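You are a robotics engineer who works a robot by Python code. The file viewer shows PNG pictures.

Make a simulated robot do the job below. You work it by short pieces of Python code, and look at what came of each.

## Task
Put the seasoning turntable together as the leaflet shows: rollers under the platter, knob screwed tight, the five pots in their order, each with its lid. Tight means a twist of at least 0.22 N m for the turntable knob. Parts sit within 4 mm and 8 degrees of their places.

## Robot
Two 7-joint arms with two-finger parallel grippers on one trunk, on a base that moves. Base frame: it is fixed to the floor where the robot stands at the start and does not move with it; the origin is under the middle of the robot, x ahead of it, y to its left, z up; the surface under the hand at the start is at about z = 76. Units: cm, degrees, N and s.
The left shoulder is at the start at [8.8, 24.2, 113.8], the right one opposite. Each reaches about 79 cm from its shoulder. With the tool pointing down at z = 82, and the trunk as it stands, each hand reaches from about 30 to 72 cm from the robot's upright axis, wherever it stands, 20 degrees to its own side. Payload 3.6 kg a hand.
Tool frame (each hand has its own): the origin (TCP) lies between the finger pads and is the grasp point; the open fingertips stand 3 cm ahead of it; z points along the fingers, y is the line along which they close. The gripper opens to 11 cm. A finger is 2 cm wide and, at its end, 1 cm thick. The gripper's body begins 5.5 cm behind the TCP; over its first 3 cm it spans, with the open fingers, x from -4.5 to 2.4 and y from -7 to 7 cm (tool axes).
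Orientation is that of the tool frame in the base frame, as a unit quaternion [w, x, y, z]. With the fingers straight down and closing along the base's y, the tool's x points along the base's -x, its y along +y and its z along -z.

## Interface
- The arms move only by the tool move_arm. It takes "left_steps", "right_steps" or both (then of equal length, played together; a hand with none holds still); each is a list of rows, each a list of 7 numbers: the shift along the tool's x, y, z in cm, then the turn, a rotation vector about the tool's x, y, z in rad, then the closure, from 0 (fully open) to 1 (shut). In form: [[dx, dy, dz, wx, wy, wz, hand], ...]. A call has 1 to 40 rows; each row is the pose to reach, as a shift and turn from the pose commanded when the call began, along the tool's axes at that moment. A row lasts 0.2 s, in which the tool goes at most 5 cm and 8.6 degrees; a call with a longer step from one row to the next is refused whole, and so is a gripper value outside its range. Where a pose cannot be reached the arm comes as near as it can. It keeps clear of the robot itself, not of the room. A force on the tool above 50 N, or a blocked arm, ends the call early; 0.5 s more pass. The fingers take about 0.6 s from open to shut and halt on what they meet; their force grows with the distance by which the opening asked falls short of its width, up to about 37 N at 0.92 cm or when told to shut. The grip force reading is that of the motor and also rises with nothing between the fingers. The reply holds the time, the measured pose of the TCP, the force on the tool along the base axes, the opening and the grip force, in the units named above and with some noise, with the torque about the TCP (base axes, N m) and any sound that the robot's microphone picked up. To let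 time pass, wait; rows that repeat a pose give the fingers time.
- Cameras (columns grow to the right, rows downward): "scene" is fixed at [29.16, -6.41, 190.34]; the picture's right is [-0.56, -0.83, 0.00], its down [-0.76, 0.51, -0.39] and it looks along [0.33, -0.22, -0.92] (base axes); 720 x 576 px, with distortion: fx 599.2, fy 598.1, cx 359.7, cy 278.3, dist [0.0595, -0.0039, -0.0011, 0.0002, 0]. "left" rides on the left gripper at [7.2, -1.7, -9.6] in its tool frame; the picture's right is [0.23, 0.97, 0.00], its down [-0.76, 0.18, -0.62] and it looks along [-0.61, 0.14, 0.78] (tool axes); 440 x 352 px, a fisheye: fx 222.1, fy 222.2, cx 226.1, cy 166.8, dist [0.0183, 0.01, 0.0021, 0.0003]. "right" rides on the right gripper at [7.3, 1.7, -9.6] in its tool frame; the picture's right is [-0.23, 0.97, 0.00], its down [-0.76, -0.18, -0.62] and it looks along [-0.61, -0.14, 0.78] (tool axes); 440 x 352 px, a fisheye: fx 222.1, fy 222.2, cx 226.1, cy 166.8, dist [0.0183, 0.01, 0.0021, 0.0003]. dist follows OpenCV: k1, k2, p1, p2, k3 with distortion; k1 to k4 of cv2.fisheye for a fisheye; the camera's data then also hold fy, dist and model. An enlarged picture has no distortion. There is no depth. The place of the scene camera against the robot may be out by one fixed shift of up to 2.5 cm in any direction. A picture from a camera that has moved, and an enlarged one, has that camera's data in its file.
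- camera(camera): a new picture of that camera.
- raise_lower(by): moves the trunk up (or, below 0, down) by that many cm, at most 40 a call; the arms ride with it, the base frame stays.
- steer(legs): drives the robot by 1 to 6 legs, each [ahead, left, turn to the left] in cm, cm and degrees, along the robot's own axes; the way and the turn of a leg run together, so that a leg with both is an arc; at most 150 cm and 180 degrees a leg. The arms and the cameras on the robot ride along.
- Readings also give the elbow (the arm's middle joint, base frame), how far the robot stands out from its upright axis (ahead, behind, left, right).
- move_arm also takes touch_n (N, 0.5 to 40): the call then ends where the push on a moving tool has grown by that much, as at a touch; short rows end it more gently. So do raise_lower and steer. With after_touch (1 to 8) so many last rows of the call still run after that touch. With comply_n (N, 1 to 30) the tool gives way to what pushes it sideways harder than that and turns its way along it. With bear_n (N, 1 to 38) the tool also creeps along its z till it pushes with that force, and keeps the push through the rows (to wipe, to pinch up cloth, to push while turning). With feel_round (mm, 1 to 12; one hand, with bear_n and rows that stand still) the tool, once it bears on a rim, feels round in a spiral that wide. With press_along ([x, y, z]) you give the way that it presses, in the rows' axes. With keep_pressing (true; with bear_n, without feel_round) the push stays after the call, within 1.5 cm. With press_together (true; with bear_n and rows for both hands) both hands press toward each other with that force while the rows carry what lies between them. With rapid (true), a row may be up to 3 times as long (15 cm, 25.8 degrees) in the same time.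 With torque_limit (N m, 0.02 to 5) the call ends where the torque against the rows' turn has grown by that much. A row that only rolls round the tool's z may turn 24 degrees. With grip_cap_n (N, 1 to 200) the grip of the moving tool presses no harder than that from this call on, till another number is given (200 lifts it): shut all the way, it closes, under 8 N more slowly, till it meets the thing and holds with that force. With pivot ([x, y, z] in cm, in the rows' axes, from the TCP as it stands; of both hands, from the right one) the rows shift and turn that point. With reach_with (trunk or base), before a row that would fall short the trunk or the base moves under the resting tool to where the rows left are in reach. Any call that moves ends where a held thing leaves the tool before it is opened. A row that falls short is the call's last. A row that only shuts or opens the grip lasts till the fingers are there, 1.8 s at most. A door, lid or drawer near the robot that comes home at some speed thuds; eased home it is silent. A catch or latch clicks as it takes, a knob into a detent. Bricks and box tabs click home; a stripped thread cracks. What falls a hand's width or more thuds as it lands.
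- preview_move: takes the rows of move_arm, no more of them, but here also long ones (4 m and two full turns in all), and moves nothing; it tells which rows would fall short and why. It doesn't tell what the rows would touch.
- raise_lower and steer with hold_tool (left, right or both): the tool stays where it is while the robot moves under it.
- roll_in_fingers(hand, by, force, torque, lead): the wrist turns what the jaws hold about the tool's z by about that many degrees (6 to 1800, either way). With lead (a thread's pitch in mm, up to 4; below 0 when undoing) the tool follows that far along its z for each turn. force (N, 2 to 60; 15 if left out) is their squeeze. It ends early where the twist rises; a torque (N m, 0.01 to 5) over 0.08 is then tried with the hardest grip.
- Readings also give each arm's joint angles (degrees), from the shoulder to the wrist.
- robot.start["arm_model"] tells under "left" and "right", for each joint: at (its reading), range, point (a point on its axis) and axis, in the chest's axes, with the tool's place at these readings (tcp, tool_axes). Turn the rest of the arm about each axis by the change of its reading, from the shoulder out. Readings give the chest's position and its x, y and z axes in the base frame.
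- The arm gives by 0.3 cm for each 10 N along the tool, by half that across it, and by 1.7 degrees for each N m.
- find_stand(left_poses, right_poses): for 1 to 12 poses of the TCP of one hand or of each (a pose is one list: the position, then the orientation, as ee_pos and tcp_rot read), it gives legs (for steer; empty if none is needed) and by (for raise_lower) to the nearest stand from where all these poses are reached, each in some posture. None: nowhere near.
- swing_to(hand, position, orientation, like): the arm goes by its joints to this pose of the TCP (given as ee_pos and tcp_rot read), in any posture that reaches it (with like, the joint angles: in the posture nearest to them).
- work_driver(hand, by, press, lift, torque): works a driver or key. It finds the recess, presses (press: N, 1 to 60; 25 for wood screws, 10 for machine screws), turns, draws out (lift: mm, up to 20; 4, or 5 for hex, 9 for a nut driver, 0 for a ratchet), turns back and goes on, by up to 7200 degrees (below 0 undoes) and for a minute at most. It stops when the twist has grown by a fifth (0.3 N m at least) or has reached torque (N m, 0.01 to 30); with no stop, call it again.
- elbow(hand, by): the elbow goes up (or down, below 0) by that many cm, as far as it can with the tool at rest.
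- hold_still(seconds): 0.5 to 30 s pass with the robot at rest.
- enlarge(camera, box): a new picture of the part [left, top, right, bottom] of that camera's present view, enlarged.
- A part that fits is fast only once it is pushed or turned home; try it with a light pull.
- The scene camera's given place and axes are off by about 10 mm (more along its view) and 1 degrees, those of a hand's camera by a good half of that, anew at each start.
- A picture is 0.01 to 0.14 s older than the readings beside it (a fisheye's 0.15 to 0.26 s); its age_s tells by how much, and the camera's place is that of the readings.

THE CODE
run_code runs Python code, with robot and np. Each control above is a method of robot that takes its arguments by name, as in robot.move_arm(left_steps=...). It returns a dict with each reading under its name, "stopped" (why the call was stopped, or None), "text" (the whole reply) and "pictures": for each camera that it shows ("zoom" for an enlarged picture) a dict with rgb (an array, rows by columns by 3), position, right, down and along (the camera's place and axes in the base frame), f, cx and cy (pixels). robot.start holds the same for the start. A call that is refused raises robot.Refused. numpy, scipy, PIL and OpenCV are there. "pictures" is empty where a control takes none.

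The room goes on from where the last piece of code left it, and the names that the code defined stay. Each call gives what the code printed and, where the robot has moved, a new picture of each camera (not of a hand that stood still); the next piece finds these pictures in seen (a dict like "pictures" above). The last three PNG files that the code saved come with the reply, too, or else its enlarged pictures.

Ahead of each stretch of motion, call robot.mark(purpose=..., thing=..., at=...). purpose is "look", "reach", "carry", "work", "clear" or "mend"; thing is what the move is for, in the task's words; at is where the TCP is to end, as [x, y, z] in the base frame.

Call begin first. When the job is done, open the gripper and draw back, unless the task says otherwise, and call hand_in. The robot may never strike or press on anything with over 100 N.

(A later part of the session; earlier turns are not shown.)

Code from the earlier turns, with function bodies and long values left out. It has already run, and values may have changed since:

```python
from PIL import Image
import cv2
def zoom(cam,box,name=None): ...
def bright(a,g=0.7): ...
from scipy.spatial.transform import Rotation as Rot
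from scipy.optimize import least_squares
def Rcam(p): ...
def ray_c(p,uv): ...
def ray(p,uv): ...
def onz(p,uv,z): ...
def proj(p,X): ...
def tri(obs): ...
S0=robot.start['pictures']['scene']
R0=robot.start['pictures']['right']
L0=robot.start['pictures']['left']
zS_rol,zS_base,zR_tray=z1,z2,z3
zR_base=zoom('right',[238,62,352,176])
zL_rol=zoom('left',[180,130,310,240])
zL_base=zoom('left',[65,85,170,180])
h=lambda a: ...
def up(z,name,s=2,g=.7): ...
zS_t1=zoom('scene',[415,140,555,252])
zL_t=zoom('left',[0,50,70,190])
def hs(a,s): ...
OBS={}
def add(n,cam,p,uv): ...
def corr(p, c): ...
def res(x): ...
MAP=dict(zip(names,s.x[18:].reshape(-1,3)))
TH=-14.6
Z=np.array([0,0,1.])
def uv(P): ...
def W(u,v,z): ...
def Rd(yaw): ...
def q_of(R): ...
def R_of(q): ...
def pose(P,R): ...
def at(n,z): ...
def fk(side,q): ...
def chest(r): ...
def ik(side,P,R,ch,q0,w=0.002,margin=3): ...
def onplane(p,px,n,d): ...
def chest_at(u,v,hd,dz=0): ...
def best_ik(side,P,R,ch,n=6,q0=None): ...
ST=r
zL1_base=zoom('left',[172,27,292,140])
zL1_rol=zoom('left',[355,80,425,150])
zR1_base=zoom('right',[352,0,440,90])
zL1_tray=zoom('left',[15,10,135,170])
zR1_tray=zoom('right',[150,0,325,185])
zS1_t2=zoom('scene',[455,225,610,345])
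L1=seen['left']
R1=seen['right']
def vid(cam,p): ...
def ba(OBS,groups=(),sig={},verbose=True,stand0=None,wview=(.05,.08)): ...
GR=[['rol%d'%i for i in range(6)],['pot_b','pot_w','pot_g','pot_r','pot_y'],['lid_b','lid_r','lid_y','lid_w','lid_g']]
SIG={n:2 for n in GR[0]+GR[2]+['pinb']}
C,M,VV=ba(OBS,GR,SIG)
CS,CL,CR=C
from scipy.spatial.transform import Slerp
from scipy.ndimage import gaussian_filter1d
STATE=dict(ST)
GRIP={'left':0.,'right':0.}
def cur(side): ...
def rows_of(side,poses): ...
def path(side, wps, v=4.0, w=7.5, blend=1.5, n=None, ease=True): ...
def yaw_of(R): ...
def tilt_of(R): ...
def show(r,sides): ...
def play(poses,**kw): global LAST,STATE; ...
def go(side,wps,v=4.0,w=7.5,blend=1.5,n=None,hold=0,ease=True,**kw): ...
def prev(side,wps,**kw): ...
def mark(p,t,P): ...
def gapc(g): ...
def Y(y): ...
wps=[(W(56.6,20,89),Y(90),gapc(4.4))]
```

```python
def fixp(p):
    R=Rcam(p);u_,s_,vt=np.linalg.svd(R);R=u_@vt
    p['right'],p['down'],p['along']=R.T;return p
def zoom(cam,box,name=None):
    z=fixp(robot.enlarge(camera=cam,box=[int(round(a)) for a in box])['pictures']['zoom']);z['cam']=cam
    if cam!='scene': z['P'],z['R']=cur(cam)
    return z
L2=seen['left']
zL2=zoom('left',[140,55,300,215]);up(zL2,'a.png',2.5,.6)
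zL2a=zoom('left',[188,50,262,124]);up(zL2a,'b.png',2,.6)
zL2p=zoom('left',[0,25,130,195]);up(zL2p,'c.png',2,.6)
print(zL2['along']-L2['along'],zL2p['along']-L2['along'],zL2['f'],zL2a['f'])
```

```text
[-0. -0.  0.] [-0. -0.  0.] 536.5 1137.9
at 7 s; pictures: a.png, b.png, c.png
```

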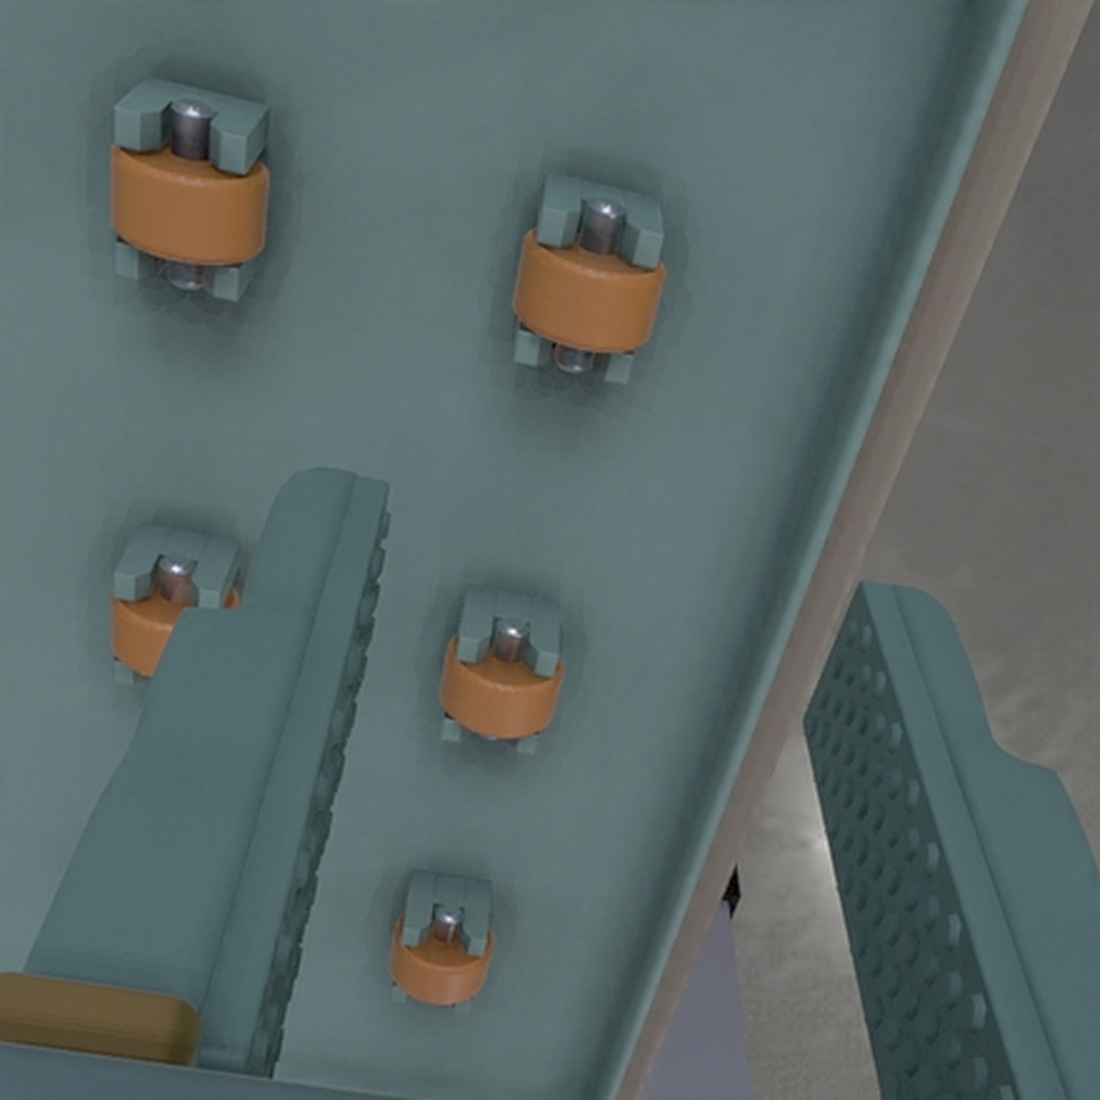

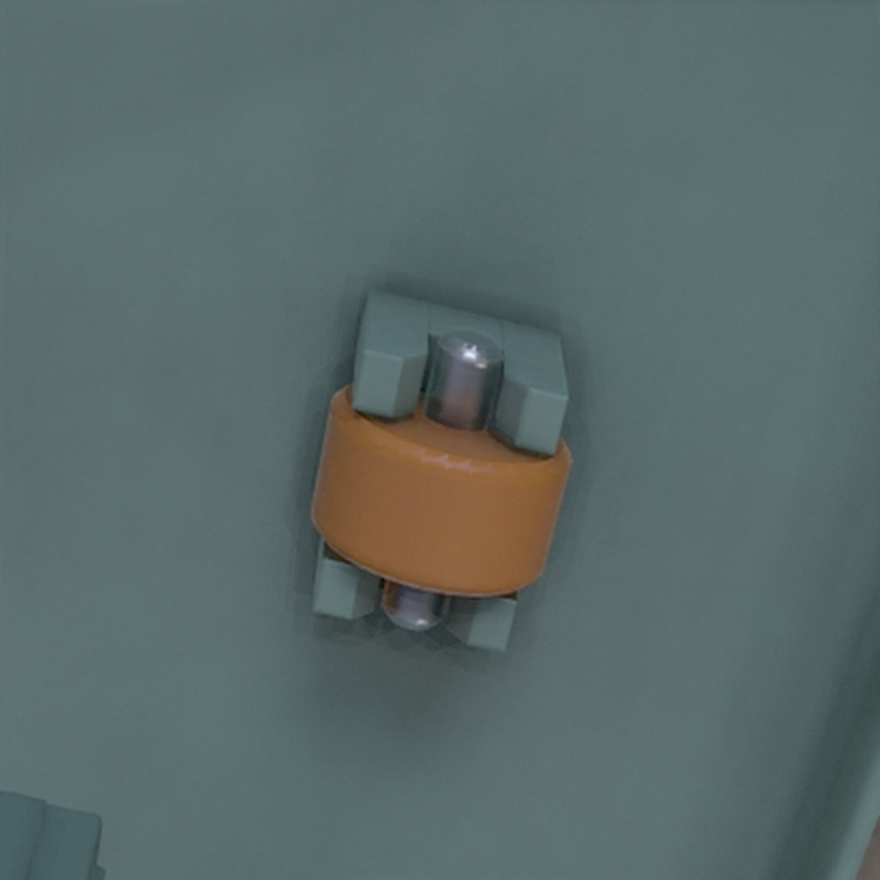

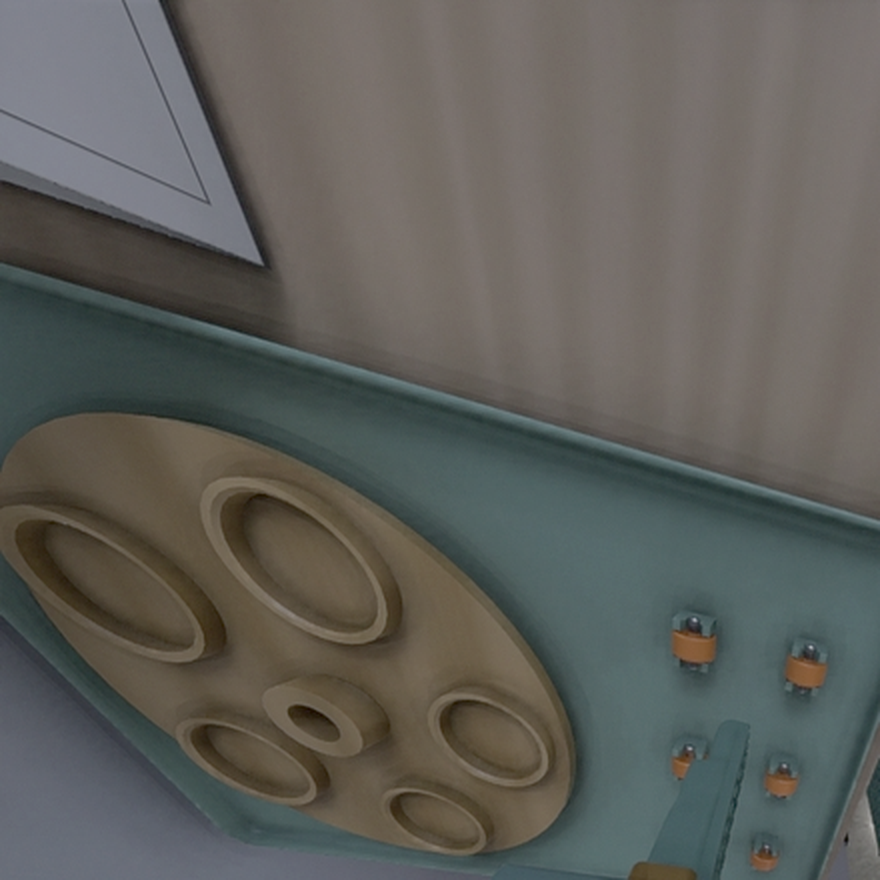

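```python
def camtool(p,st,side):
    R=R_of(st[side+'_tcp_rot']);return R.T@(p['position']-np.array(st[side+'_ee_pos'])),R.T@Rcam(p)
for side,l in (('left',[(L0,robot.start),(L1,ST),(L2,STATE)]),('right',[(R0,robot.start),(R1,ST)])):
    for p,st in l:
        a,b=camtool(p,st,side);print(side,np.round(a,3).tolist(),np.round(b.T,4).tolist())
zf1=zoom('left',[165,100,215,150]);up(zf1,'a.png',1.5,.6)
zf2=zoom('left',[245,122,295,172]);up(zf2,'b.png',1.5,.6)
zL2b=zoom('left',[128,40,202,114]);up(zL2b,'c.png',2,.6)
```

```text
left [7.28, -1.89, -9.67] [[0.228, 0.9737, -0.0014], [-0.761, 0.1773, -0.6241], [-0.6074, 0.1434, 0.7813]]
left [7.232, -1.781, -9.622] [[0.23, 0.9732, -0.0005], [-0.7627, 0.18, -0.6212], [-0.6045, 0.1433, 0.7836]]
left [7.196, -1.755, -9.722] [[0.2266, 0.974, 0.0015], [-0.7617, 0.1781, -0.623], [-0.6071, 0.14, 0.7823]]
right [7.3, 1.629, -9.677] [[-0.2269, 0.9739, 0.0037], [-0.7616, -0.1751, -0.624], [-0.6071, -0.1445, 0.7814]]
right [7.32, 1.673, -9.61] [[-0.2294, 0.9733, -0.0011], [-0.762, -0.1803, -0.622], [-0.6055, -0.1419, 0.783]]
at 7 s; pictures: a.png, b.png, c.png
```

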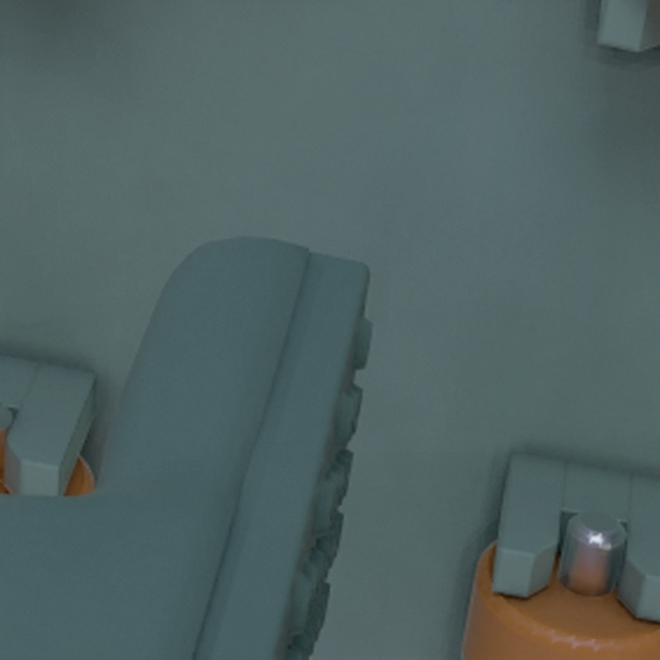

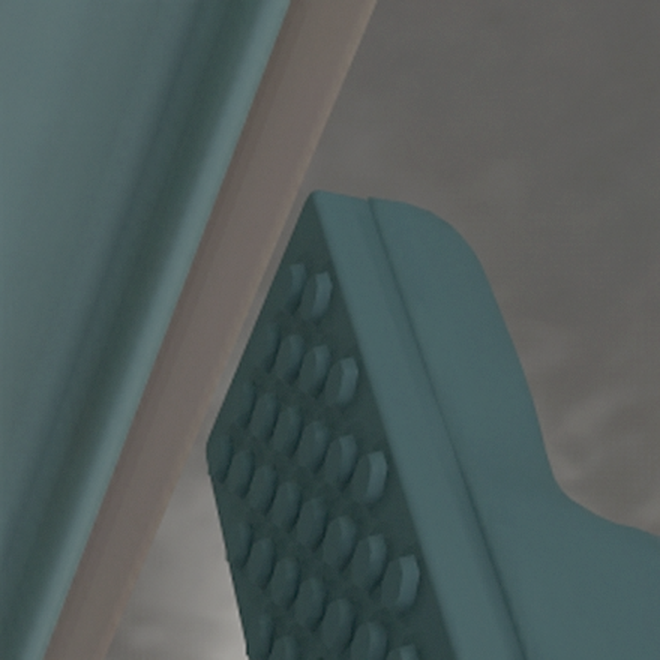

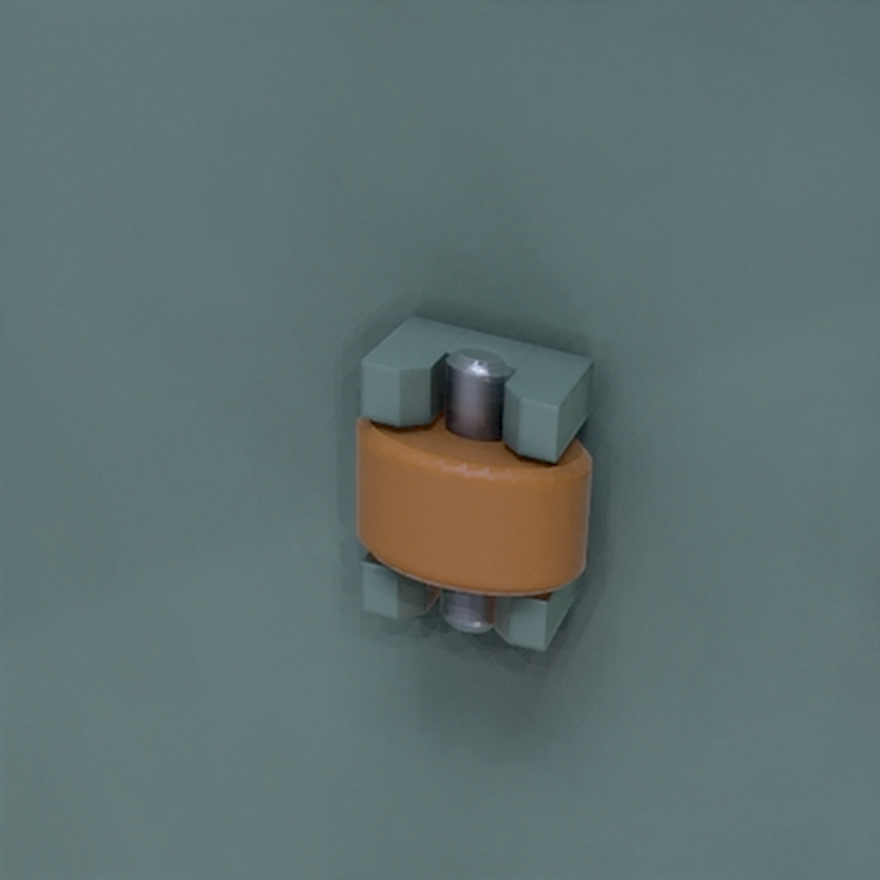

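```python
def crop(z,box,s):
    # a crop, scaled, as a picture of its own
    x0,y0,x1,y1=[int(a) for a in box];q=dict(z)
    q['rgb']=np.array(Image.fromarray(z['rgb'][y0:y1,x0:x1]).resize((int((x1-x0)*s),int((y1-y0)*s)),Image.BICUBIC))
    q['f']=z['f']*s;q['cx']=(z['cx']-x0+.5)*s-.5;q['cy']=(z['cy']-y0+.5)*s-.5
    return q
zSb1=zoom('scene',[300,278,410,335]);zSb2=zoom('scene',[295,332,405,390])
up(zSb1,'a.png',2,.55);up(zSb2,'b.png',2,.55)
print(zSb1['rgb'].shape,zSb2['rgb'].shape)
up(zS_rol,'c.png',2,.6)
print(ST['right_ee_pos'],STATE['right_ee_pos'],R1['position'],robot.camera(camera='right')['pictures']['right']['position'],ST['chest position'],STATE['chest position'],STATE['robot x, y, heading'])
```

```text
(579, 720, 3) (579, 720, 3)
[50.12, -64.35, 110.37] [50.07, -64.25, 110.35] [ 43.43 -60.94 119.98] [ 43.5  -60.89 120.15] [26.41, -17.96, 114.15] [26.32, -17.9, 114.07] [19.55, -16.16, -14.3]
at 7 s; pictures: a.png, b.png, c.png
```

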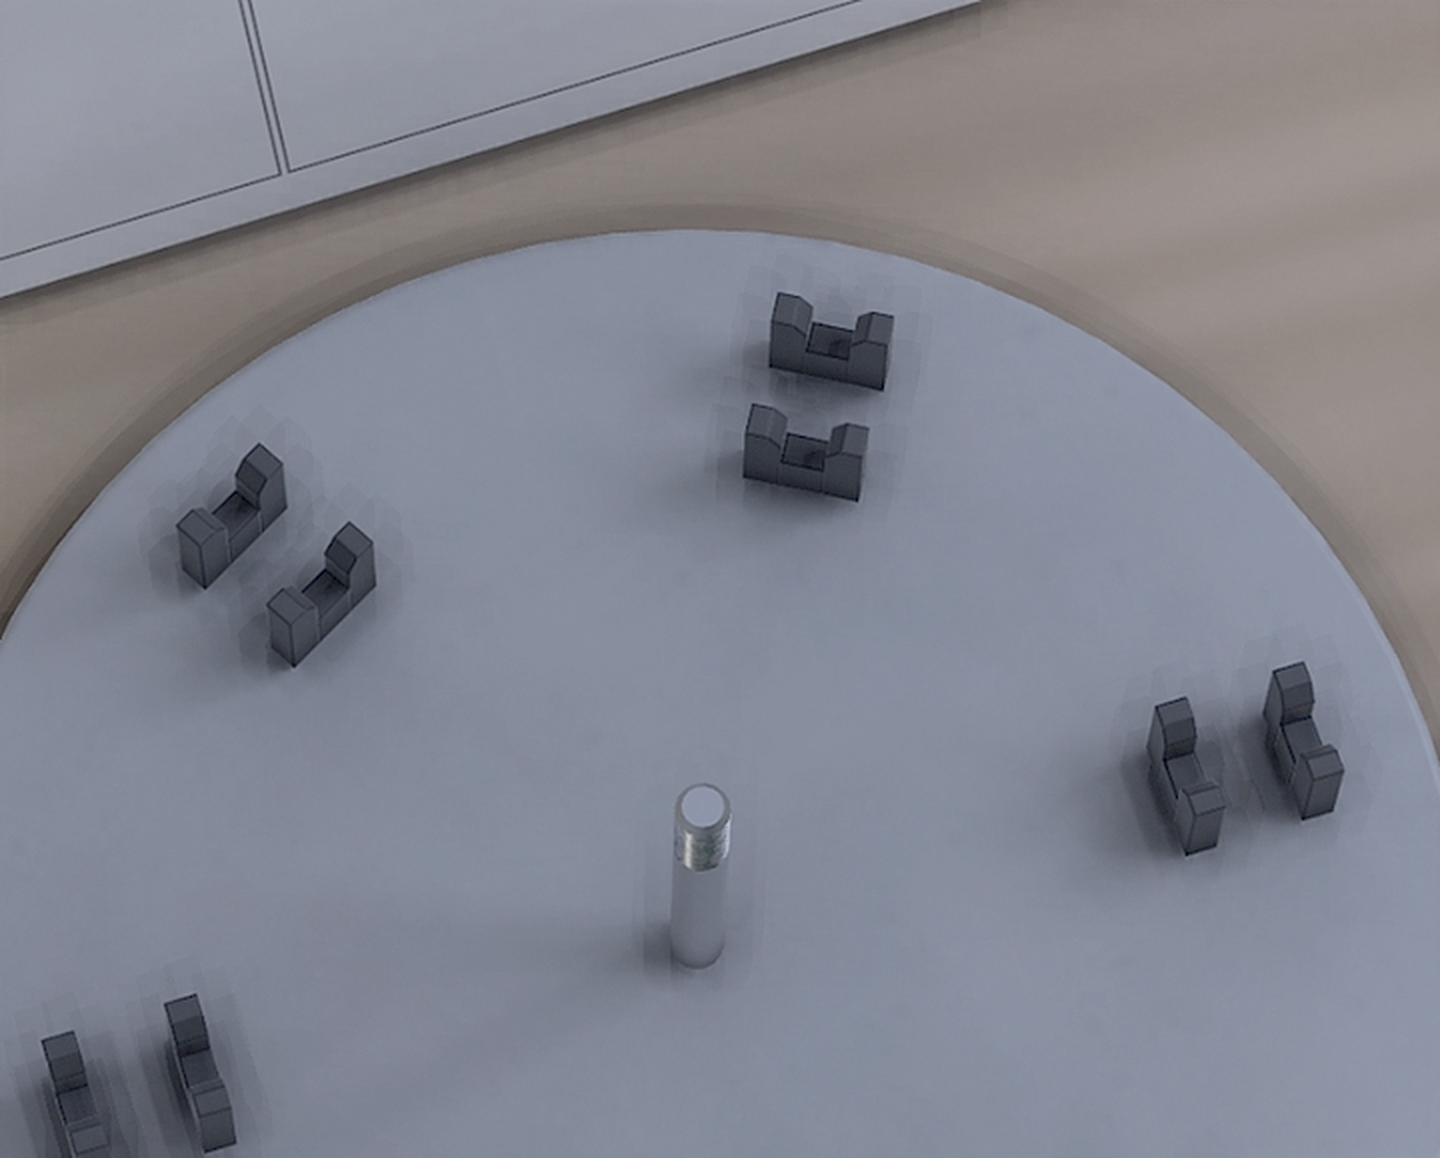

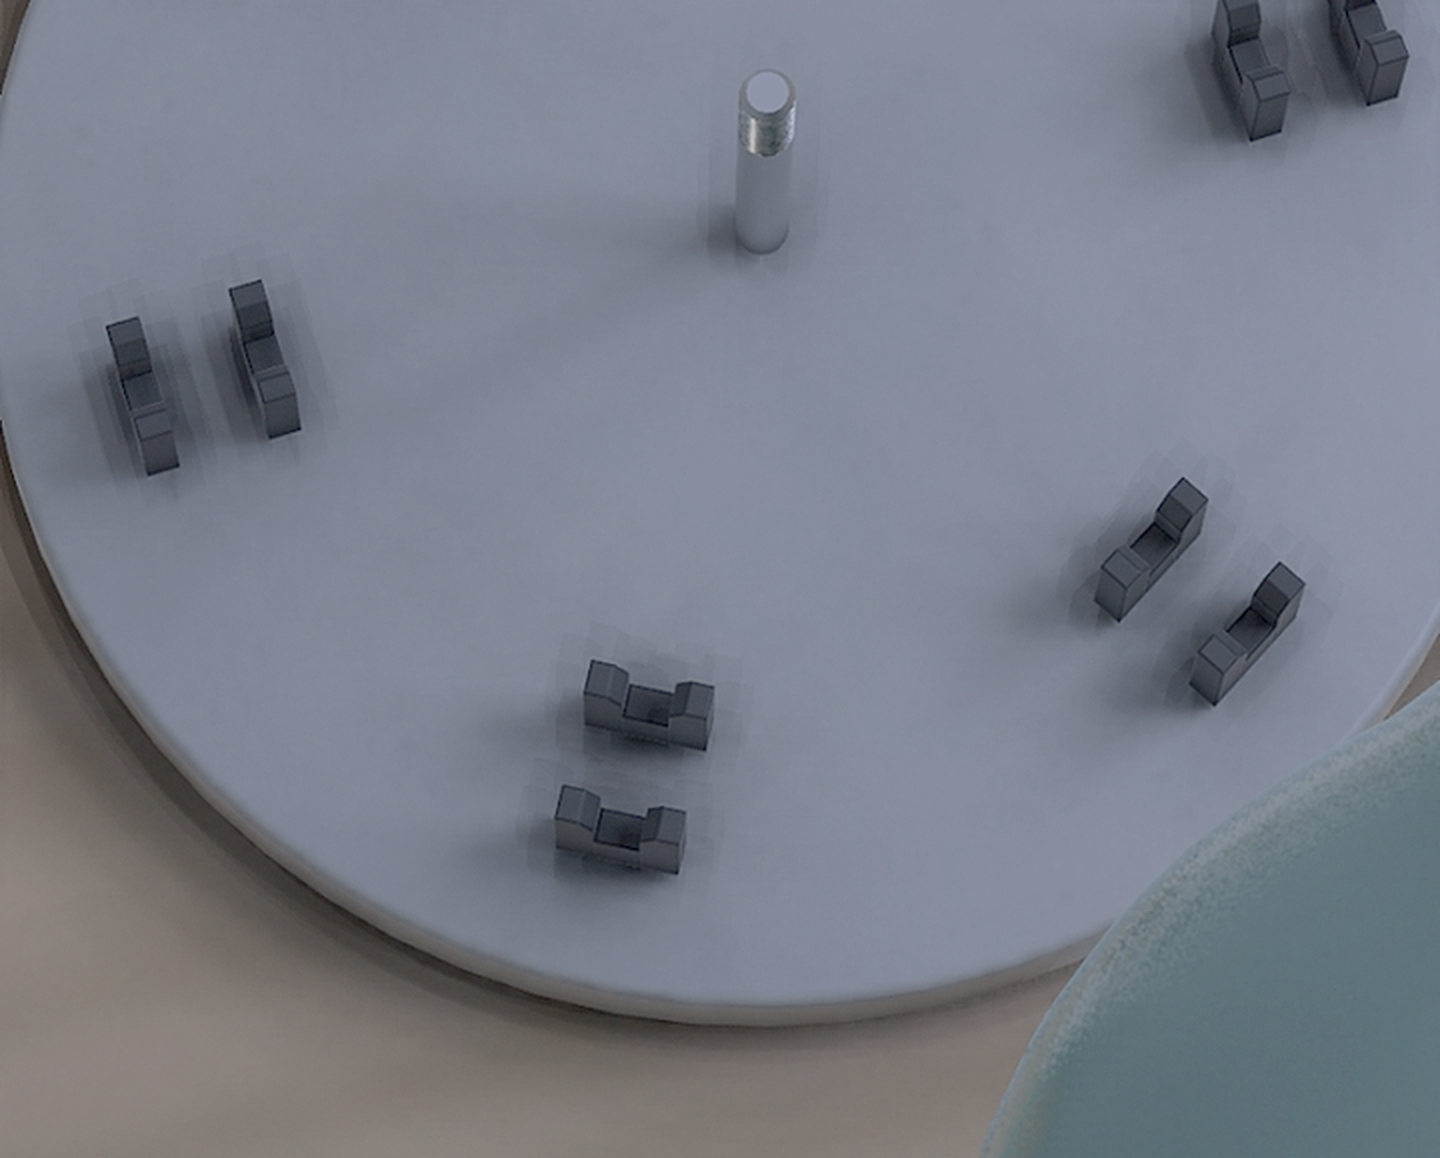

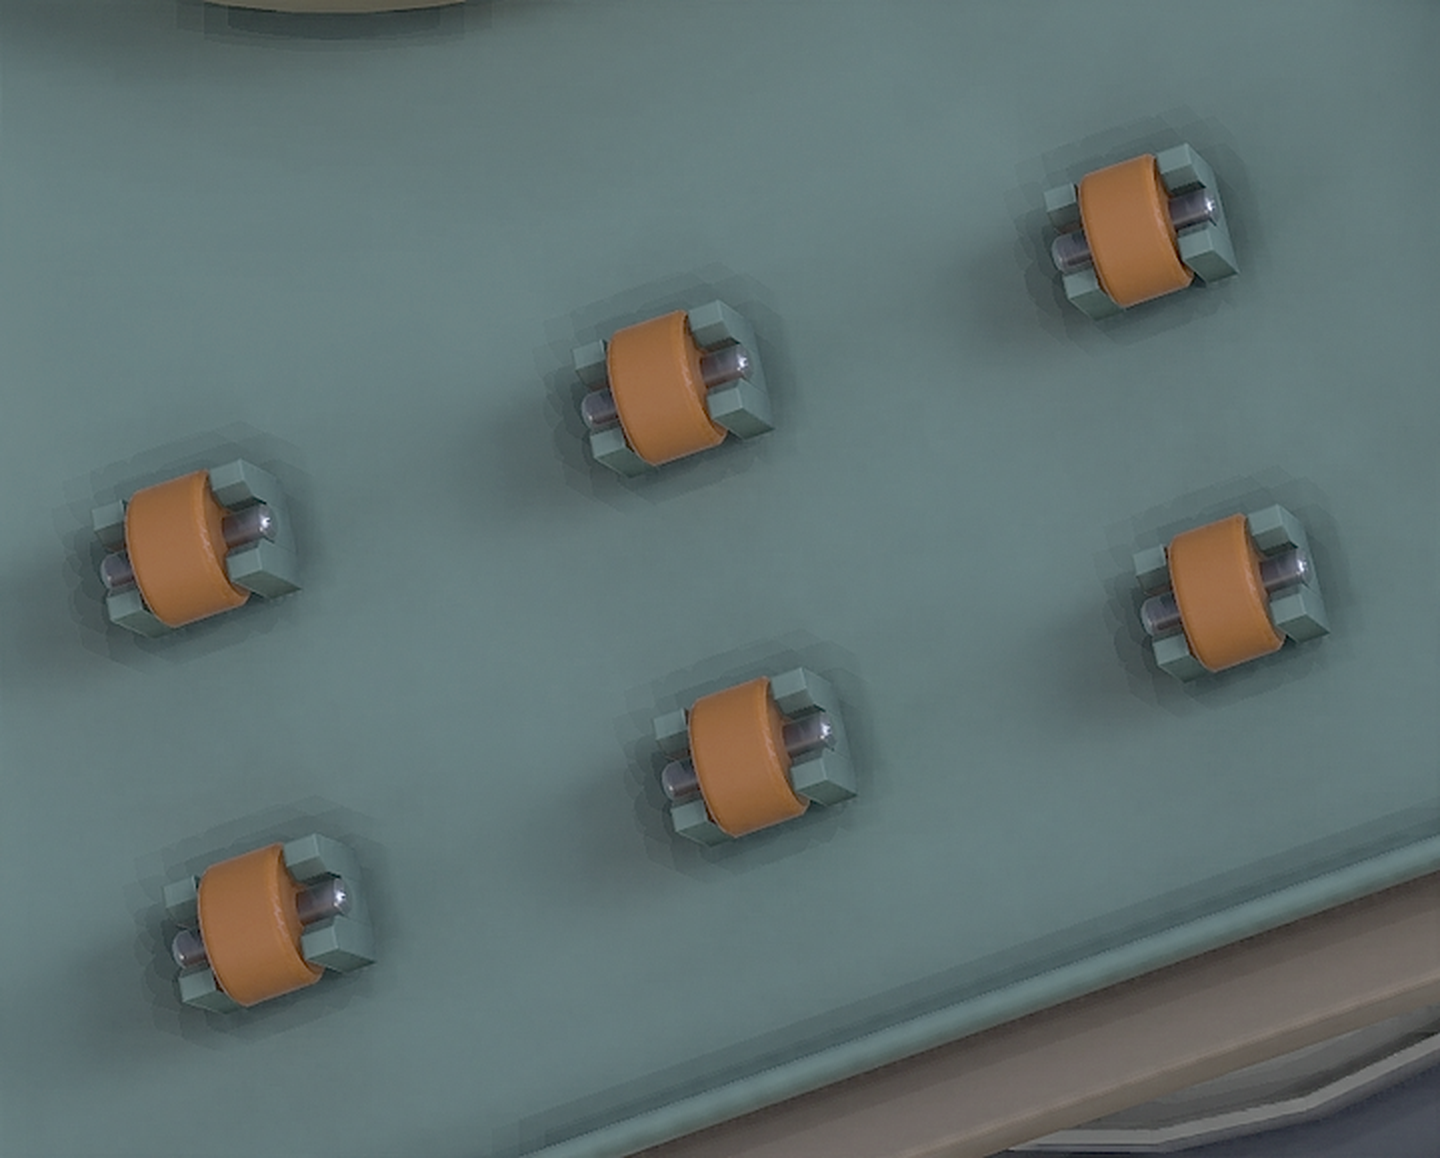

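```python
import time
def orth(R): u_,s_,vt=np.linalg.svd(R);return u_@vt
NOM={'left':(np.array([7.25,-1.71,-9.63]),orth(np.array([[.2292,.9734,0],[-.7617,.1793,-.6227],[-.6061,.1427,.7825]]).T)),
     'right':(np.array([7.25,1.71,-9.63]),orth(np.array([[-.2292,.9734,0],[-.7617,-.1793,-.6227],[-.6061,-.1427,.7825]]).T))}
PAR={};PRI={}
def par(n,v,s=None):
    if n not in PAR:
        PAR[n]=np.atleast_1d(np.array(v,float)).copy()
        if s is not None: PRI[n]=(PAR[n].copy(),np.array(s,float)*np.ones_like(PAR[n]))
par('scene',np.zeros(6),[1.7]*3+[.7]*3);par('left',np.zeros(6),[.35]*3+[.4]*3);par('right',np.zeros(6),[.35]*3+[.4]*3)
par('stand0',np.zeros(3),[.6,.6,.4])
VIEW={}
def view(name,side,pics,sts,stand=1):
    pn,Rn=NOM[side];Ps=[];Rs=[]
    for p in pics:
        R=orth(Rcam(p))@Rn.T;Rs.append(R);Ps.append(p['position']-R@pn)
    for st in sts: Rs.append(R_of(st[side+'_tcp_rot']));Ps.append(np.array(st[side+'_ee_pos'],float))
    VIEW[name]=(side,np.mean(Ps,0),Rot.from_matrix(np.array(Rs)).mean().as_matrix(),stand)
    k=np.sqrt(len(Ps));PAR.pop('v_'+name,None);par('v_'+name,np.zeros(6),[.065/k]*3+[.12/k]*3)
def rv(a):
    return cv2.Rodrigues(np.radians(np.array(a,float)))[0]
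def toolpose(v,p):
    side,P,R,stand=VIEW[v];d=p['v_'+v];P=P+d[:3];R=rv(d[3:])@R
    if stand!=1:
        s=p['stand%d'%stand];Rz=rv([0,0,s[2]]);P=Rz@P+[s[0],s[1],0];R=Rz@R
    return P,R
def camintool(side,p):
    pn,Rn=NOM[side];c=p[side];return pn+Rn@c[:3],Rn@rv(c[3:])
SR=orth(Rcam(S0))
def campose(v,p):
    if v=='S': c=p['scene'];return S0['position']+SR@c[:3],SR@rv(c[3:])
    if v in NOM: return camintool(v,p)     # points given in the tool frame
    P,R=toolpose(v,p);pc,Rc=camintool(VIEW[v][0],p);return P+R@pc,R@Rc
def pj(v,z,X,p=None,cp=None):
    P,R=cp or campose(v,p or PAR);c=(np.atleast_2d(X)-P)@R;return c[:,:2]/c[:,2:]*z['f']+[z['cx'],z['cy']]
def rayw(v,z,px):
    P,R=campose(v,PAR);px=np.atleast_2d(np.array(px,float));d=np.c_[(px-[z['cx'],z['cy']])/z['f'],np.ones(len(px))]@R.T
    return P,d/np.linalg.norm(d,axis=1)[:,None]
def hit(v,z,px,h_,n=Z):
    P,d=rayw(v,z,px);return np.squeeze(P+d*((h_-P@n)/(d@n))[:,None])
OB={}
def ob(key,v,z,fn,px,s=1,sig=.7,nrm=None):
    OB[key]=dict(v=v,z={k:z[k] for k in('f','cx','cy')},fn=fn,px=hs(np.atleast_2d(px),s),sig=sig,n=nrm)
class Spy(dict):
    def __init__(s,d): super().__init__(d);s.used=set()
    def __getitem__(s,k): s.used.add(k);return dict.__getitem__(s,k)
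def obres(o,p):
    e=pj(o['v'],o['z'],o['fn'](p),p)-o['px']
    return (e.ravel() if o['n'] is None else (e*o['n']).sum(1))/o['sig']
def solve(keys=None,free=None,verbose=True,iters=8):
    global COV
    keys=list(OB) if keys is None else keys;dep={}
    for k in keys: sp=Spy(PAR);obres(OB[k],sp);dep[k]=sp.used
    fr=sorted(set().union(*dep.values()))
    if free is not None: fr=[n for n in fr if n in free]
    off=dict(zip(fr,np.cumsum([0]+[len(PAR[n]) for n in fr])));N=sum(len(PAR[n]) for n in fr)
    for it in range(iters):
        H=np.eye(N)*1e-6;g=np.zeros(N)
        for k in keys:
            o=OB[k];r0=obres(o,PAR);idx=[];J=[]
            for n in dep[k]:
                if n not in off: continue
                for i in range(len(PAR[n])):
                    PAR[n][i]+=1e-4;J.append((obres(o,PAR)-r0)/1e-4);PAR[n][i]-=1e-4;idx.append(off[n]+i)
            if not idx: continue
            J=np.array(J).T;w=1/np.maximum(1,np.abs(r0)/1.5) if it>1 else np.ones(len(r0))
            H[np.ix_(idx,idx)]+=J.T@(J*w[:,None]);g[idx]+=J.T@(r0*w)
        for n in fr:
            if n in PRI:
                m,s=PRI[n];i=off[n]+np.arange(len(m));H[i,i]+=1/s**2;g[i]+=(PAR[n]-m)/s**2
        dx=-np.linalg.solve(H,g)
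        for n in fr: PAR[n]+=dx[off[n]:off[n]+len(PAR[n])]
        if np.abs(dx).max()<2e-3 and it>2: break
    sd=np.sqrt(np.diag(np.linalg.inv(H)));COV={n:sd[off[n]:off[n]+len(PAR[n])] for n in fr}
    if verbose:
        rs={k:float(np.sqrt(np.mean(obres(OB[k],PAR)**2))) for k in keys}
        print('rms>1.5:',{k:round(v,1) for k,v in rs.items() if v>1.5})
def pp(*ns):
    for n in ns: print(n,np.round(PAR[n],3).tolist(),'+-',np.round(COV.get(n,0),2).tolist())
view('L0','left',[L0],[robot.start],0);view('R0','right',[R0],[robot.start],0)
view('L1','left',[L1],[ST]);view('R1','right',[R1,robot.camera(camera='right')['pictures']['right']],[ST,STATE]);view('L2','left',[L2,zL2],[STATE])
# fingertips: half width, tip z, pad face offset
par('tip',[.9,3.,.05],[.3,.03,.1])
def tipf(l): return lambda p:np.array([[sx*p['tip'][0],sy*(g/2+p['tip'][2]),p['tip'][1]] for sx,sy,g in l])
ob('tl1','left',zf1,tipf([(1,-1,4.4)]),[(371,264)],1.5,1.5);ob('tl2','left',zf2,tipf([(1,1,4.4),(-1,1,4.4)]),[(313,190),(205,446)],1.5,1.5)
ob('tl3','left',zL_base,tipf([(1,-1,11),(-1,-1,11)]),[(712,339),(712,505)],2,1.2);ob('tl4','left',zL_rol,tipf([(1,1,11),(-1,1,11)]),[(862,158),(775,308)],2,1.2)
ob('tr1','right',zR_base,tipf([(1,1,11),(-1,1,11)]),[(571,358),(560,540)],2,1.2)
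ob('tr2','right',zR1_tray,tipf([(1,1,11),(-1,1,11),(1,-1,11),(-1,-1,11)]),[(945,685),(939,815),(120,858),(172,960)],2.5,1.2)
# forks: disc x,y,z top, angle of F, ring radius; shape gi,go,hl,height
par('disc',[59,-27.8,77.5,14,8.4]);par('fk',[.67,1.17,.95,1.75]);par('pin',[6.2]);par('hold',[1.75])
FA=dict(F=0,E=60,D=120,C=180,B=240,A=300)
def forkframe(k,p):
    d=p['disc'];a=np.radians(d[3]+FA[k]);er=np.array([np.cos(a),np.sin(a),0]);return d[:3]+er*d[4],er,np.array([-er[1],er[0],0])
def rr(c,p): return {'o':p['fk'][1],'i':p['fk'][0],'-o':-p['fk'][1],'-i':-p['fk'][0]}[c]
def forkf(l):
    def f(p):
        out=[]
        for k,c,t,top in l:
            o,er,et=forkframe(k,p);out.append(o+er*rr(c,p)+et*t*p['fk'][2]+Z*top*p['fk'][3])
        return np.array(out)
    return f
def obl(key,v,z,mk,l,s,sig): ob(key,v,z,mk([a[:-1] for a in l]),[a[-1] for a in l],s,sig)
obl('Sb1','S',zSb1,forkf,[('A','o',1,1,(779,293)),('A','o',-1,1,(893,316)),('A','i',1,0,(769,366)),('A','i',-1,0,(883,390)),('A','-i',1,1,(753,404)),('A','-i',-1,1,(868,427)),('A','-o',1,0,(743,476)),('A','-o',-1,0,(858,500)),
 ('B','i',1,1,(1273,670)),('B','o',1,1,(1305,662)),('B','i',-1,0,(1303,819)),('B','o',-1,0,(1333,810)),('B','-o',1,1,(1155,706)),('B','-i',1,1,(1186,698)),('B','-o',-1,0,(1186,854)),('B','-i',-1,0,(1216,846)),
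 ('F','o',-1,1,(259,444)),('F','i',-1,1,(283,463)),('F','o',1,1,(176,526)),('F','i',1,0,(205,588)),('F','-i',-1,1,(350,522)),('F','-o',-1,1,(374,541)),('F','-i',1,1,(267,605)),('F','-o',1,0,(294,666))],2,.8)
obl('Sb2','S',zSb2,forkf,[('E','o',-1,1,(106,325)),('E','i',-1,1,(138,317)),('E','o',1,0,(147,475)),('E','i',1,0,(179,467)),('E','-i',-1,1,(229,289)),('E','-o',-1,1,(261,281)),('E','-i',1,0,(269,438)),('E','-o',1,0,(301,429)),
 ('D','-o',-1,1,(591,660)),('D','-o',1,1,(714,686)),('D','-i',-1,0,(585,724)),('D','-i',1,0,(706,750)),('D','i',-1,1,(562,785)),('D','i',1,1,(686,811)),('D','o',-1,0,(556,848)),('D','o',1,0,(679,874)),
 ('C','-o',1,1,(1184,478)),('C','-i',1,1,(1208,498)),('C','-o',-1,1,(1100,566)),('C','-i',-1,0,(1119,621)),('C','i',1,1,(1282,562)),('C','o',1,1,(1305,583)),('C','i',-1,1,(1196,651)),('C','o',-1,0,(1215,705))],2,.8)
pinf=lambda p:(p['disc'][:3]+Z*p['pin'][0])[None]
ob('pinS','S',zSb1,pinf,[(703,805)],2,.7);ob('pinS2','S',zSb2,pinf,[(767,91)],2,.7);ob('pinL1','L1',zL1_base,pinf,[(547,748)],2.5,.7);ob('pinR0','R0',zR_base,pinf,[(443,611)],2,1);ob('pinR1','R1',zR1_base,pinf,[(479,646)],2,1.5)
# holders: grid origin x,y, top z, angle, steps
par('grid',[60,5.2,78.2,TH,6,7.5])
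GI={5:(0,0),4:(0,1),3:(0,2),2:(1,0),1:(1,1),0:(1,2)}
def holdframe(k,p):
    g=p['grid'];a=np.radians(g[3]);eu=np.array([np.cos(a),np.sin(a),0]);ev=np.array([-eu[1],eu[0],0]);return g[:3]+eu*g[4]*GI[k][0]+ev*g[5]*GI[k][1],eu,ev
def holdf(l):
    def f(p):
        out=[]
        for k,c,t,top in l:
            o,eu,ev=holdframe(k,p);out.append(o+ev*rr(c,p)+eu*t*p['fk'][2]-Z*(1-top)*p['hold'][0])
        return np.array(out)
    return f
obl('h5','L2',zL2a,holdf,[(5,'-o',1,1,(363,349)),(5,'-i',1,1,(352,408)),(5,'-o',-1,1,(568,395)),(5,'-i',-1,1,(557,456)),(5,'o',1,1,(313,611)),(5,'o',-1,1,(505,651)),(5,'i',-1,1,(515,600)),(5,'-o',1,0,(369,291)),(5,'-o',-1,0,(561,334))],2,1)
obl('h2','L2',zL2b,holdf,[(2,'-o',1,1,(362,361)),(2,'-i',1,1,(361,418)),(2,'-o',-1,1,(558,404)),(2,'-i',-1,1,(555,463)),(2,'o',1,1,(363,609)),(2,'i',1,1,(363,560)),(2,'o',-1,1,(545,650)),(2,'i',-1,1,(548,600)),(2,'-o',1,0,(413,316)),(2,'-o',-1,0,(593,358))],2,1)
obl('h43','L2',zL2,holdf,[(4,'-o',1,1,(460,635)),(4,'-i',1,1,(457,660)),(4,'-o',-1,1,(558,650)),(4,'-i',-1,1,(555,676)),(4,'o',1,1,(441,739)),(4,'o',-1,1,(535,754)),(3,'-o',1,1,(405,921)),(3,'-i',1,1,(403,942)),(3,'-o',-1,1,(488,934)),(3,'-i',-1,1,(485,955))],2.5,1)
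l=[]
for k,(a,b,c,d) in {2:((1044,191),(1186,143),(1068,299),(1240,272)),1:((572,348),(719,299),(593,456),(775,428)),0:((92,509),(241,459),(109,617),(302,589)),5:((1133,552),(1280,504),(1157,666),(1330,632)),4:((653,716),(802,667),(675,829),(858,795)),3:((164,883),(316,833),(182,997),(376,962))}.items():
    l+=[(k,'o',1,1,a),(k,'-o',1,1,b),(k,'o',-1,1,c),(k,'-o',-1,0,d)]
obl('hS','S',zS_rol,holdf,l,2,1)
# right tray: single points
for n in ['pot_b','pot_w','pot_g','pot_r','pot_y','lid_b','lid_r','lid_y','lid_w','lid_g']: par(n,MAP[n][:2])
par('potz',[81.3]);par('lidz',[79])
for n in ['sleeve','washer','knob']: par(n,MAP[n])
def ptf(n): return (lambda p:np.r_[p[n],p[n[:3]+'z']][None]) if n[3]=='_' else (lambda p:p[n][None])
vn={id(zS_t1):'S',id(zS1_t2):'S',id(zL_t):'L0',id(zR_tray):'R0',id(zL1_tray):'L1',id(zR1_tray):'R1'}
for n in OBS:
    if n in PAR and n!='pin':
        for c,p,px in OBS[n]: ob(n+vn[id(p)]+str(id(p))[-3:],vn[id(p)],p,ptf(n),[px],1,1.5 if n.startswith('lid') else 1)
t0=time.time();solve();print(time.time()-t0)
pp('scene','left','right','stand0','tip','disc','fk','pin','grid','hold','potz','lidz','sleeve','washer','knob')
```

```text
rms>1.5: {'tl4': 2.6, 'pot_rR0328': 1.9, 'knobS896': 1.9}
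1.4120581150054932
scene [0.776, -1.199, 1.785, -0.235, 1.157, -0.375] +- [0.19, 0.22, 0.17, 0.11, 0.09, 0.07]
left [-0.192, -0.258, -0.924, -0.741, 0.062, 0.238] +- [0.03, 0.04, 0.07, 0.11, 0.1, 0.08]
right [-0.665, 0.435, -0.566, -0.381, -0.109, -0.443] +- [0.06, 0.05, 0.07, 0.16, 0.17, 0.11]
stand0 [0.406, -0.159, -0.119] +- [0.13, 0.16, 0.12]
tip [1.017, 3.009, 0.464] +- [0.01, 0.03, 0.02]
disc [58.706, -28.493, 78.502, 13.982, 8.479] +- [0.06, 0.06, 0.16, 0.08, 0.02]
fk [0.674, 1.162, 0.892, 1.786] +- [0.0, 0.0, 0.0, 0.03]
pin [6.317] +- [0.06]
grid [59.7, 3.97, 78.963, -14.315, 5.998, 7.488] +- [0.04, 0.06, 0.11, 0.09, 0.02, 0.02]
hold [1.798] +- [0.03]
potz [82.175] +- [0.15]
lidz [79.94] +- [0.16]
sleeve [44.654, -52.848, 82.42] +- [0.08, 0.08, 0.14]
washer [42.508, -61.019, 78.765] +- [0.09, 0.1, 0.16]
knob [53.49, -52.769, 82.893] +- [0.08, 0.08, 0.15]
at 7 s; pictures: none, as the robot has not moved
```

```python
par('tip44',[.9,3.,.05],[.3,1.,.5])
def tipf2(l,nm): return lambda p:np.array([[sx*p['tip'][0],sy*(g/2+p['tip'][2]),p[nm][1]] for sx,sy,g in l])
ob('tl1','left',zf1,tipf2([(1,-1,4.4)],'tip44'),[(371,264)],1.5,1.5);ob('tl2','left',zf2,tipf2([(1,1,4.4),(-1,1,4.4)],'tip44'),[(313,190),(205,446)],1.5,1.5)
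solve();pp('scene','left','right','stand0','tip','tip44','disc','fk','pin','grid','hold','potz','lidz')
for k in OB:
    if k[0]=='t': print(k,obres(OB[k],PAR))
sv={k:v.copy() for k,v in PAR.items()}
solve([k for k in OB if k[0]!='t']);pp('scene','left','right','stand0','disc','fk','pin','grid','hold','potz','lidz')
```

```text
rms>1.5: {'tl4': 2.8, 'pot_rR0328': 1.9, 'knobS896': 1.9}
scene [0.768, -1.203, 1.781, -0.239, 1.158, -0.374] +- [0.19, 0.22, 0.17, 0.11, 0.09, 0.07]
left [-0.193, -0.247, -0.92, -0.734, 0.066, 0.251] +- [0.03, 0.04, 0.07, 0.11, 0.1, 0.08]
right [-0.665, 0.435, -0.557, -0.374, -0.109, -0.441] +- [0.06, 0.05, 0.07, 0.16, 0.17, 0.11]
stand0 [0.406, -0.155, -0.119] +- [0.13, 0.16, 0.12]
tip [1.016, 3.009, 0.46] +- [0.01, 0.03, 0.02]
tip44 [0.9, 2.985, 0.05] +- [0.3, 0.04, 0.5]
disc [58.71, -28.488, 78.489, 13.98, 8.48] +- [0.06, 0.06, 0.17, 0.08, 0.02]
fk [0.674, 1.163, 0.892, 1.787] +- [0.0, 0.0, 0.0, 0.03]
pin [6.32] +- [0.06]
grid [59.701, 3.978, 78.965, -14.319, 5.998, 7.488] +- [0.04, 0.06, 0.11, 0.09, 0.02, 0.02]
hold [1.798] +- [0.03]
potz [82.16] +- [0.15]
lidz [79.925] +- [0.16]
tl1 [1.4  0.54]
tl2 [-0.75 -0.53  0.12  0.51]
tl3 [-2.34  0.53 -1.42 -0.05]
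tl4 [-0.72 -0.18  2.54 -4.97]
tr1 [-0.03 -0.27 -0.1   0.01]
tr2 [ 0.37 -0.56 -0.35  0.65 -0.3  -0.64  0.59  0.92]
rms>1.5: {'pot_rR0328': 1.8, 'lid_bR0328': 1.6}
scene [0.725, -0.799, 2.575, -0.242, 1.111, -0.579] +- [0.19, 0.28, 0.48, 0.11, 0.12, 0.2]
left [0.033, -0.549, -0.308, -0.605, 0.113, 0.139] +- [0.14, 0.19, 0.21, 0.13, 0.18, 0.19]
right [-0.5, 0.232, -0.055, -0.117, 0.087, -0.546] +- [0.28, 0.25, 0.25, 0.22, 0.23, 0.2]
stand0 [0.352, -0.265, -0.085] +- [0.19, 0.21, 0.13]
disc [58.591, -28.285, 78.061, 14.194, 8.445] +- [0.17, 0.14, 0.39, 0.22, 0.05]
fk [0.671, 1.159, 0.889, 1.776] +- [0.01, 0.01, 0.01, 0.03]
pin [6.305] +- [0.07]
grid [59.502, 4.07, 78.346, -14.129, 5.982, 7.467] +- [0.13, 0.14, 0.29, 0.22, 0.03, 0.04]
hold [1.798] +- [0.03]
potz [81.582] +- [0.37]
lidz [79.36] +- [0.38]
at 7 s; pictures: none, as the robot has not moved
```

```python
for k in OB:
    if k[0]=='t': print(k,hit(OB[k]['v'],OB[k]['z'],OB[k]['px'],3.0).tolist())
def enl(z,box,s,name,g=.6):
    c=crop(z,box,s);Image.fromarray(bright(c['rgb'],g)).save(name);return c
c1=enl(zL_rol,[340,60,440,260],4,'a.png');c2=enl(zL_base,[280,150,380,350],4,'b.png')
zf3=zoom('left',[110,100,340,260]);up(zf3,'c.png',2.5,.6)
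```

```text
tl1 [1.3054787539625075, -2.396495708244912, 3.0]
tl2 [[1.3099991526319883, 2.68416197479417, 3.0], [-0.603086914130281, 2.669747044426923, 3.0]]
tl3 [[1.332220389207408, -5.451870086491629, 3.0], [-0.6118654764213103, -5.465171910804035, 3.0]]
tl4 [[1.3344350163635168, 5.808267255650662, 3.0], [-0.7653165157620316, 5.797660392697159, 3.0000000000000018]]
tr1 [[1.15013201698045, 5.941194129770205, 3.0], [-0.7888222863022332, 5.946483517996984, 3.0]]
tr2 [[1.1369250604614178, 5.927645225721391, 3.0], [-0.7603747886127392, 5.956766958902564, 3.0], [1.0975357093985583, -5.482596452403541, 3.0], [-0.755922330462532, -5.476635193898679, 3.0]]
at 7 s; pictures: a.png, b.png, c.png
```

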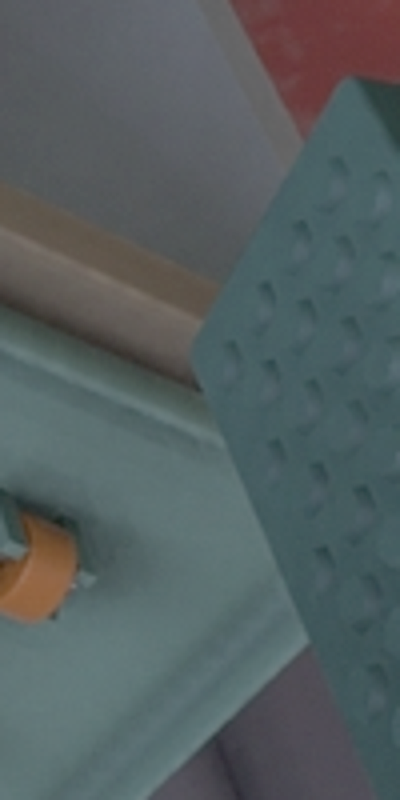

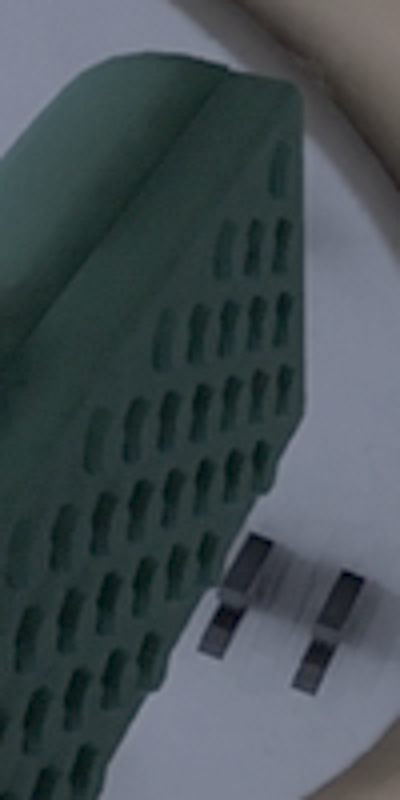

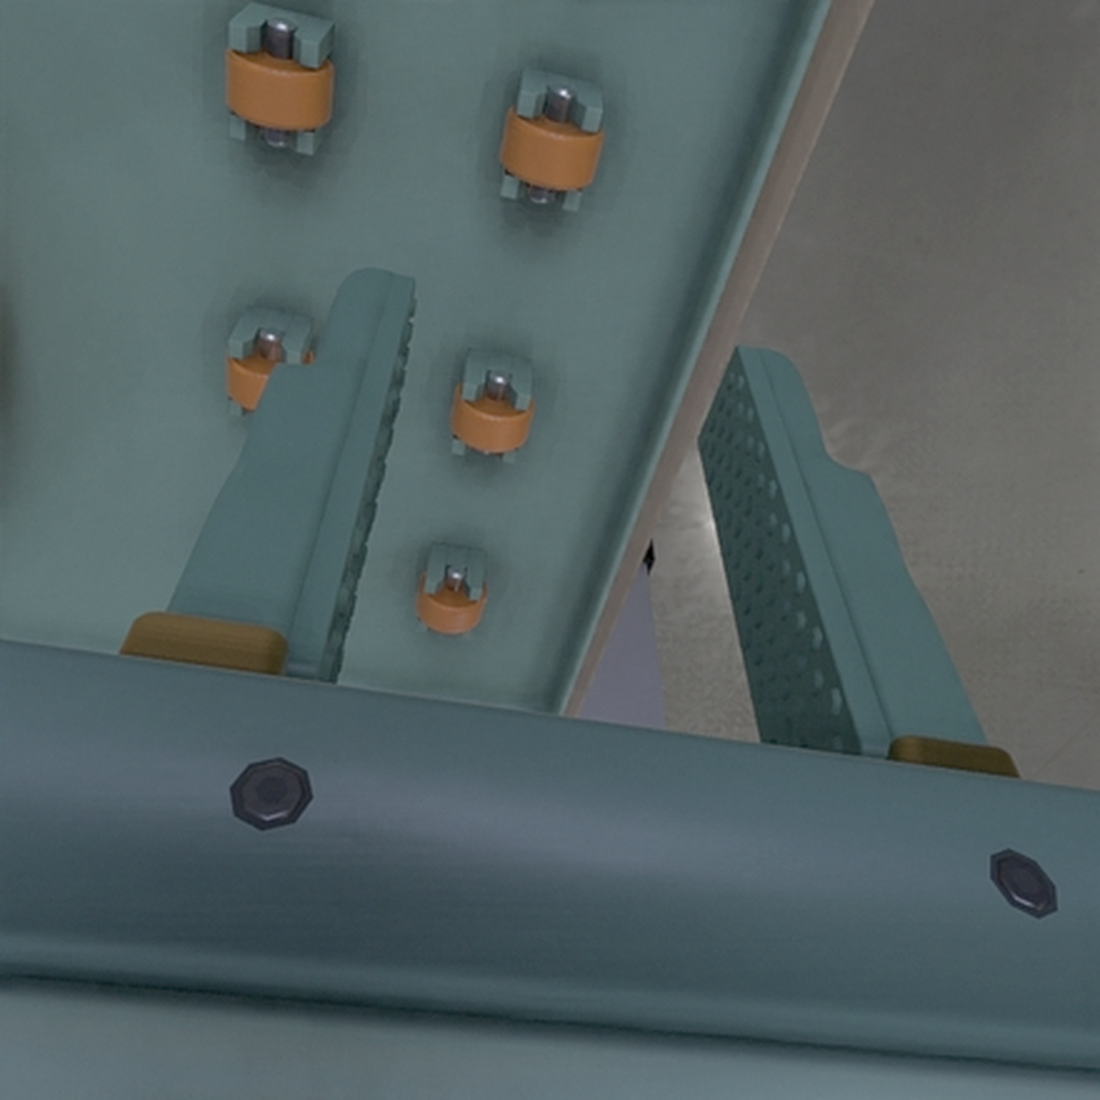

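```python
def still(t=.5,sides=('left','right')):
    r=robot.hold_still(seconds=t);STATE.update(r);show(r,sides);return r
ST2=dict(STATE)
print(zf3['age_s'])
r=still(.5,['left'])
zf4=zoom('left',[110,100,340,260]);print(zf4['position'],zf3['position'],zf4['age_s'])
a=np.dstack([zf3['rgb'][...,1],zf4['rgb'][...,1],zf4['rgb'][...,1]])
Image.fromarray(bright(a,.6)).resize((1100,1100),Image.LANCZOS).save('a.png')
```

```text
0.204
left t 7.0 P [59.41  5.01 88.86] uv [56.23 19.82] yaw 90.2 tilt 0.2 F [-1.5, -0.2, 0.3] M [0.01, 0.02, -0.04] gap 4.4 grip 0.0 q [111.8, 77.8, -116.0, 140.0, -128.6, 93.8, -55.6]
[59.35 -2.4  98.57] [59.36 -2.38 98.58] 0.182
at 7 s; pictures: scene, a.png
```

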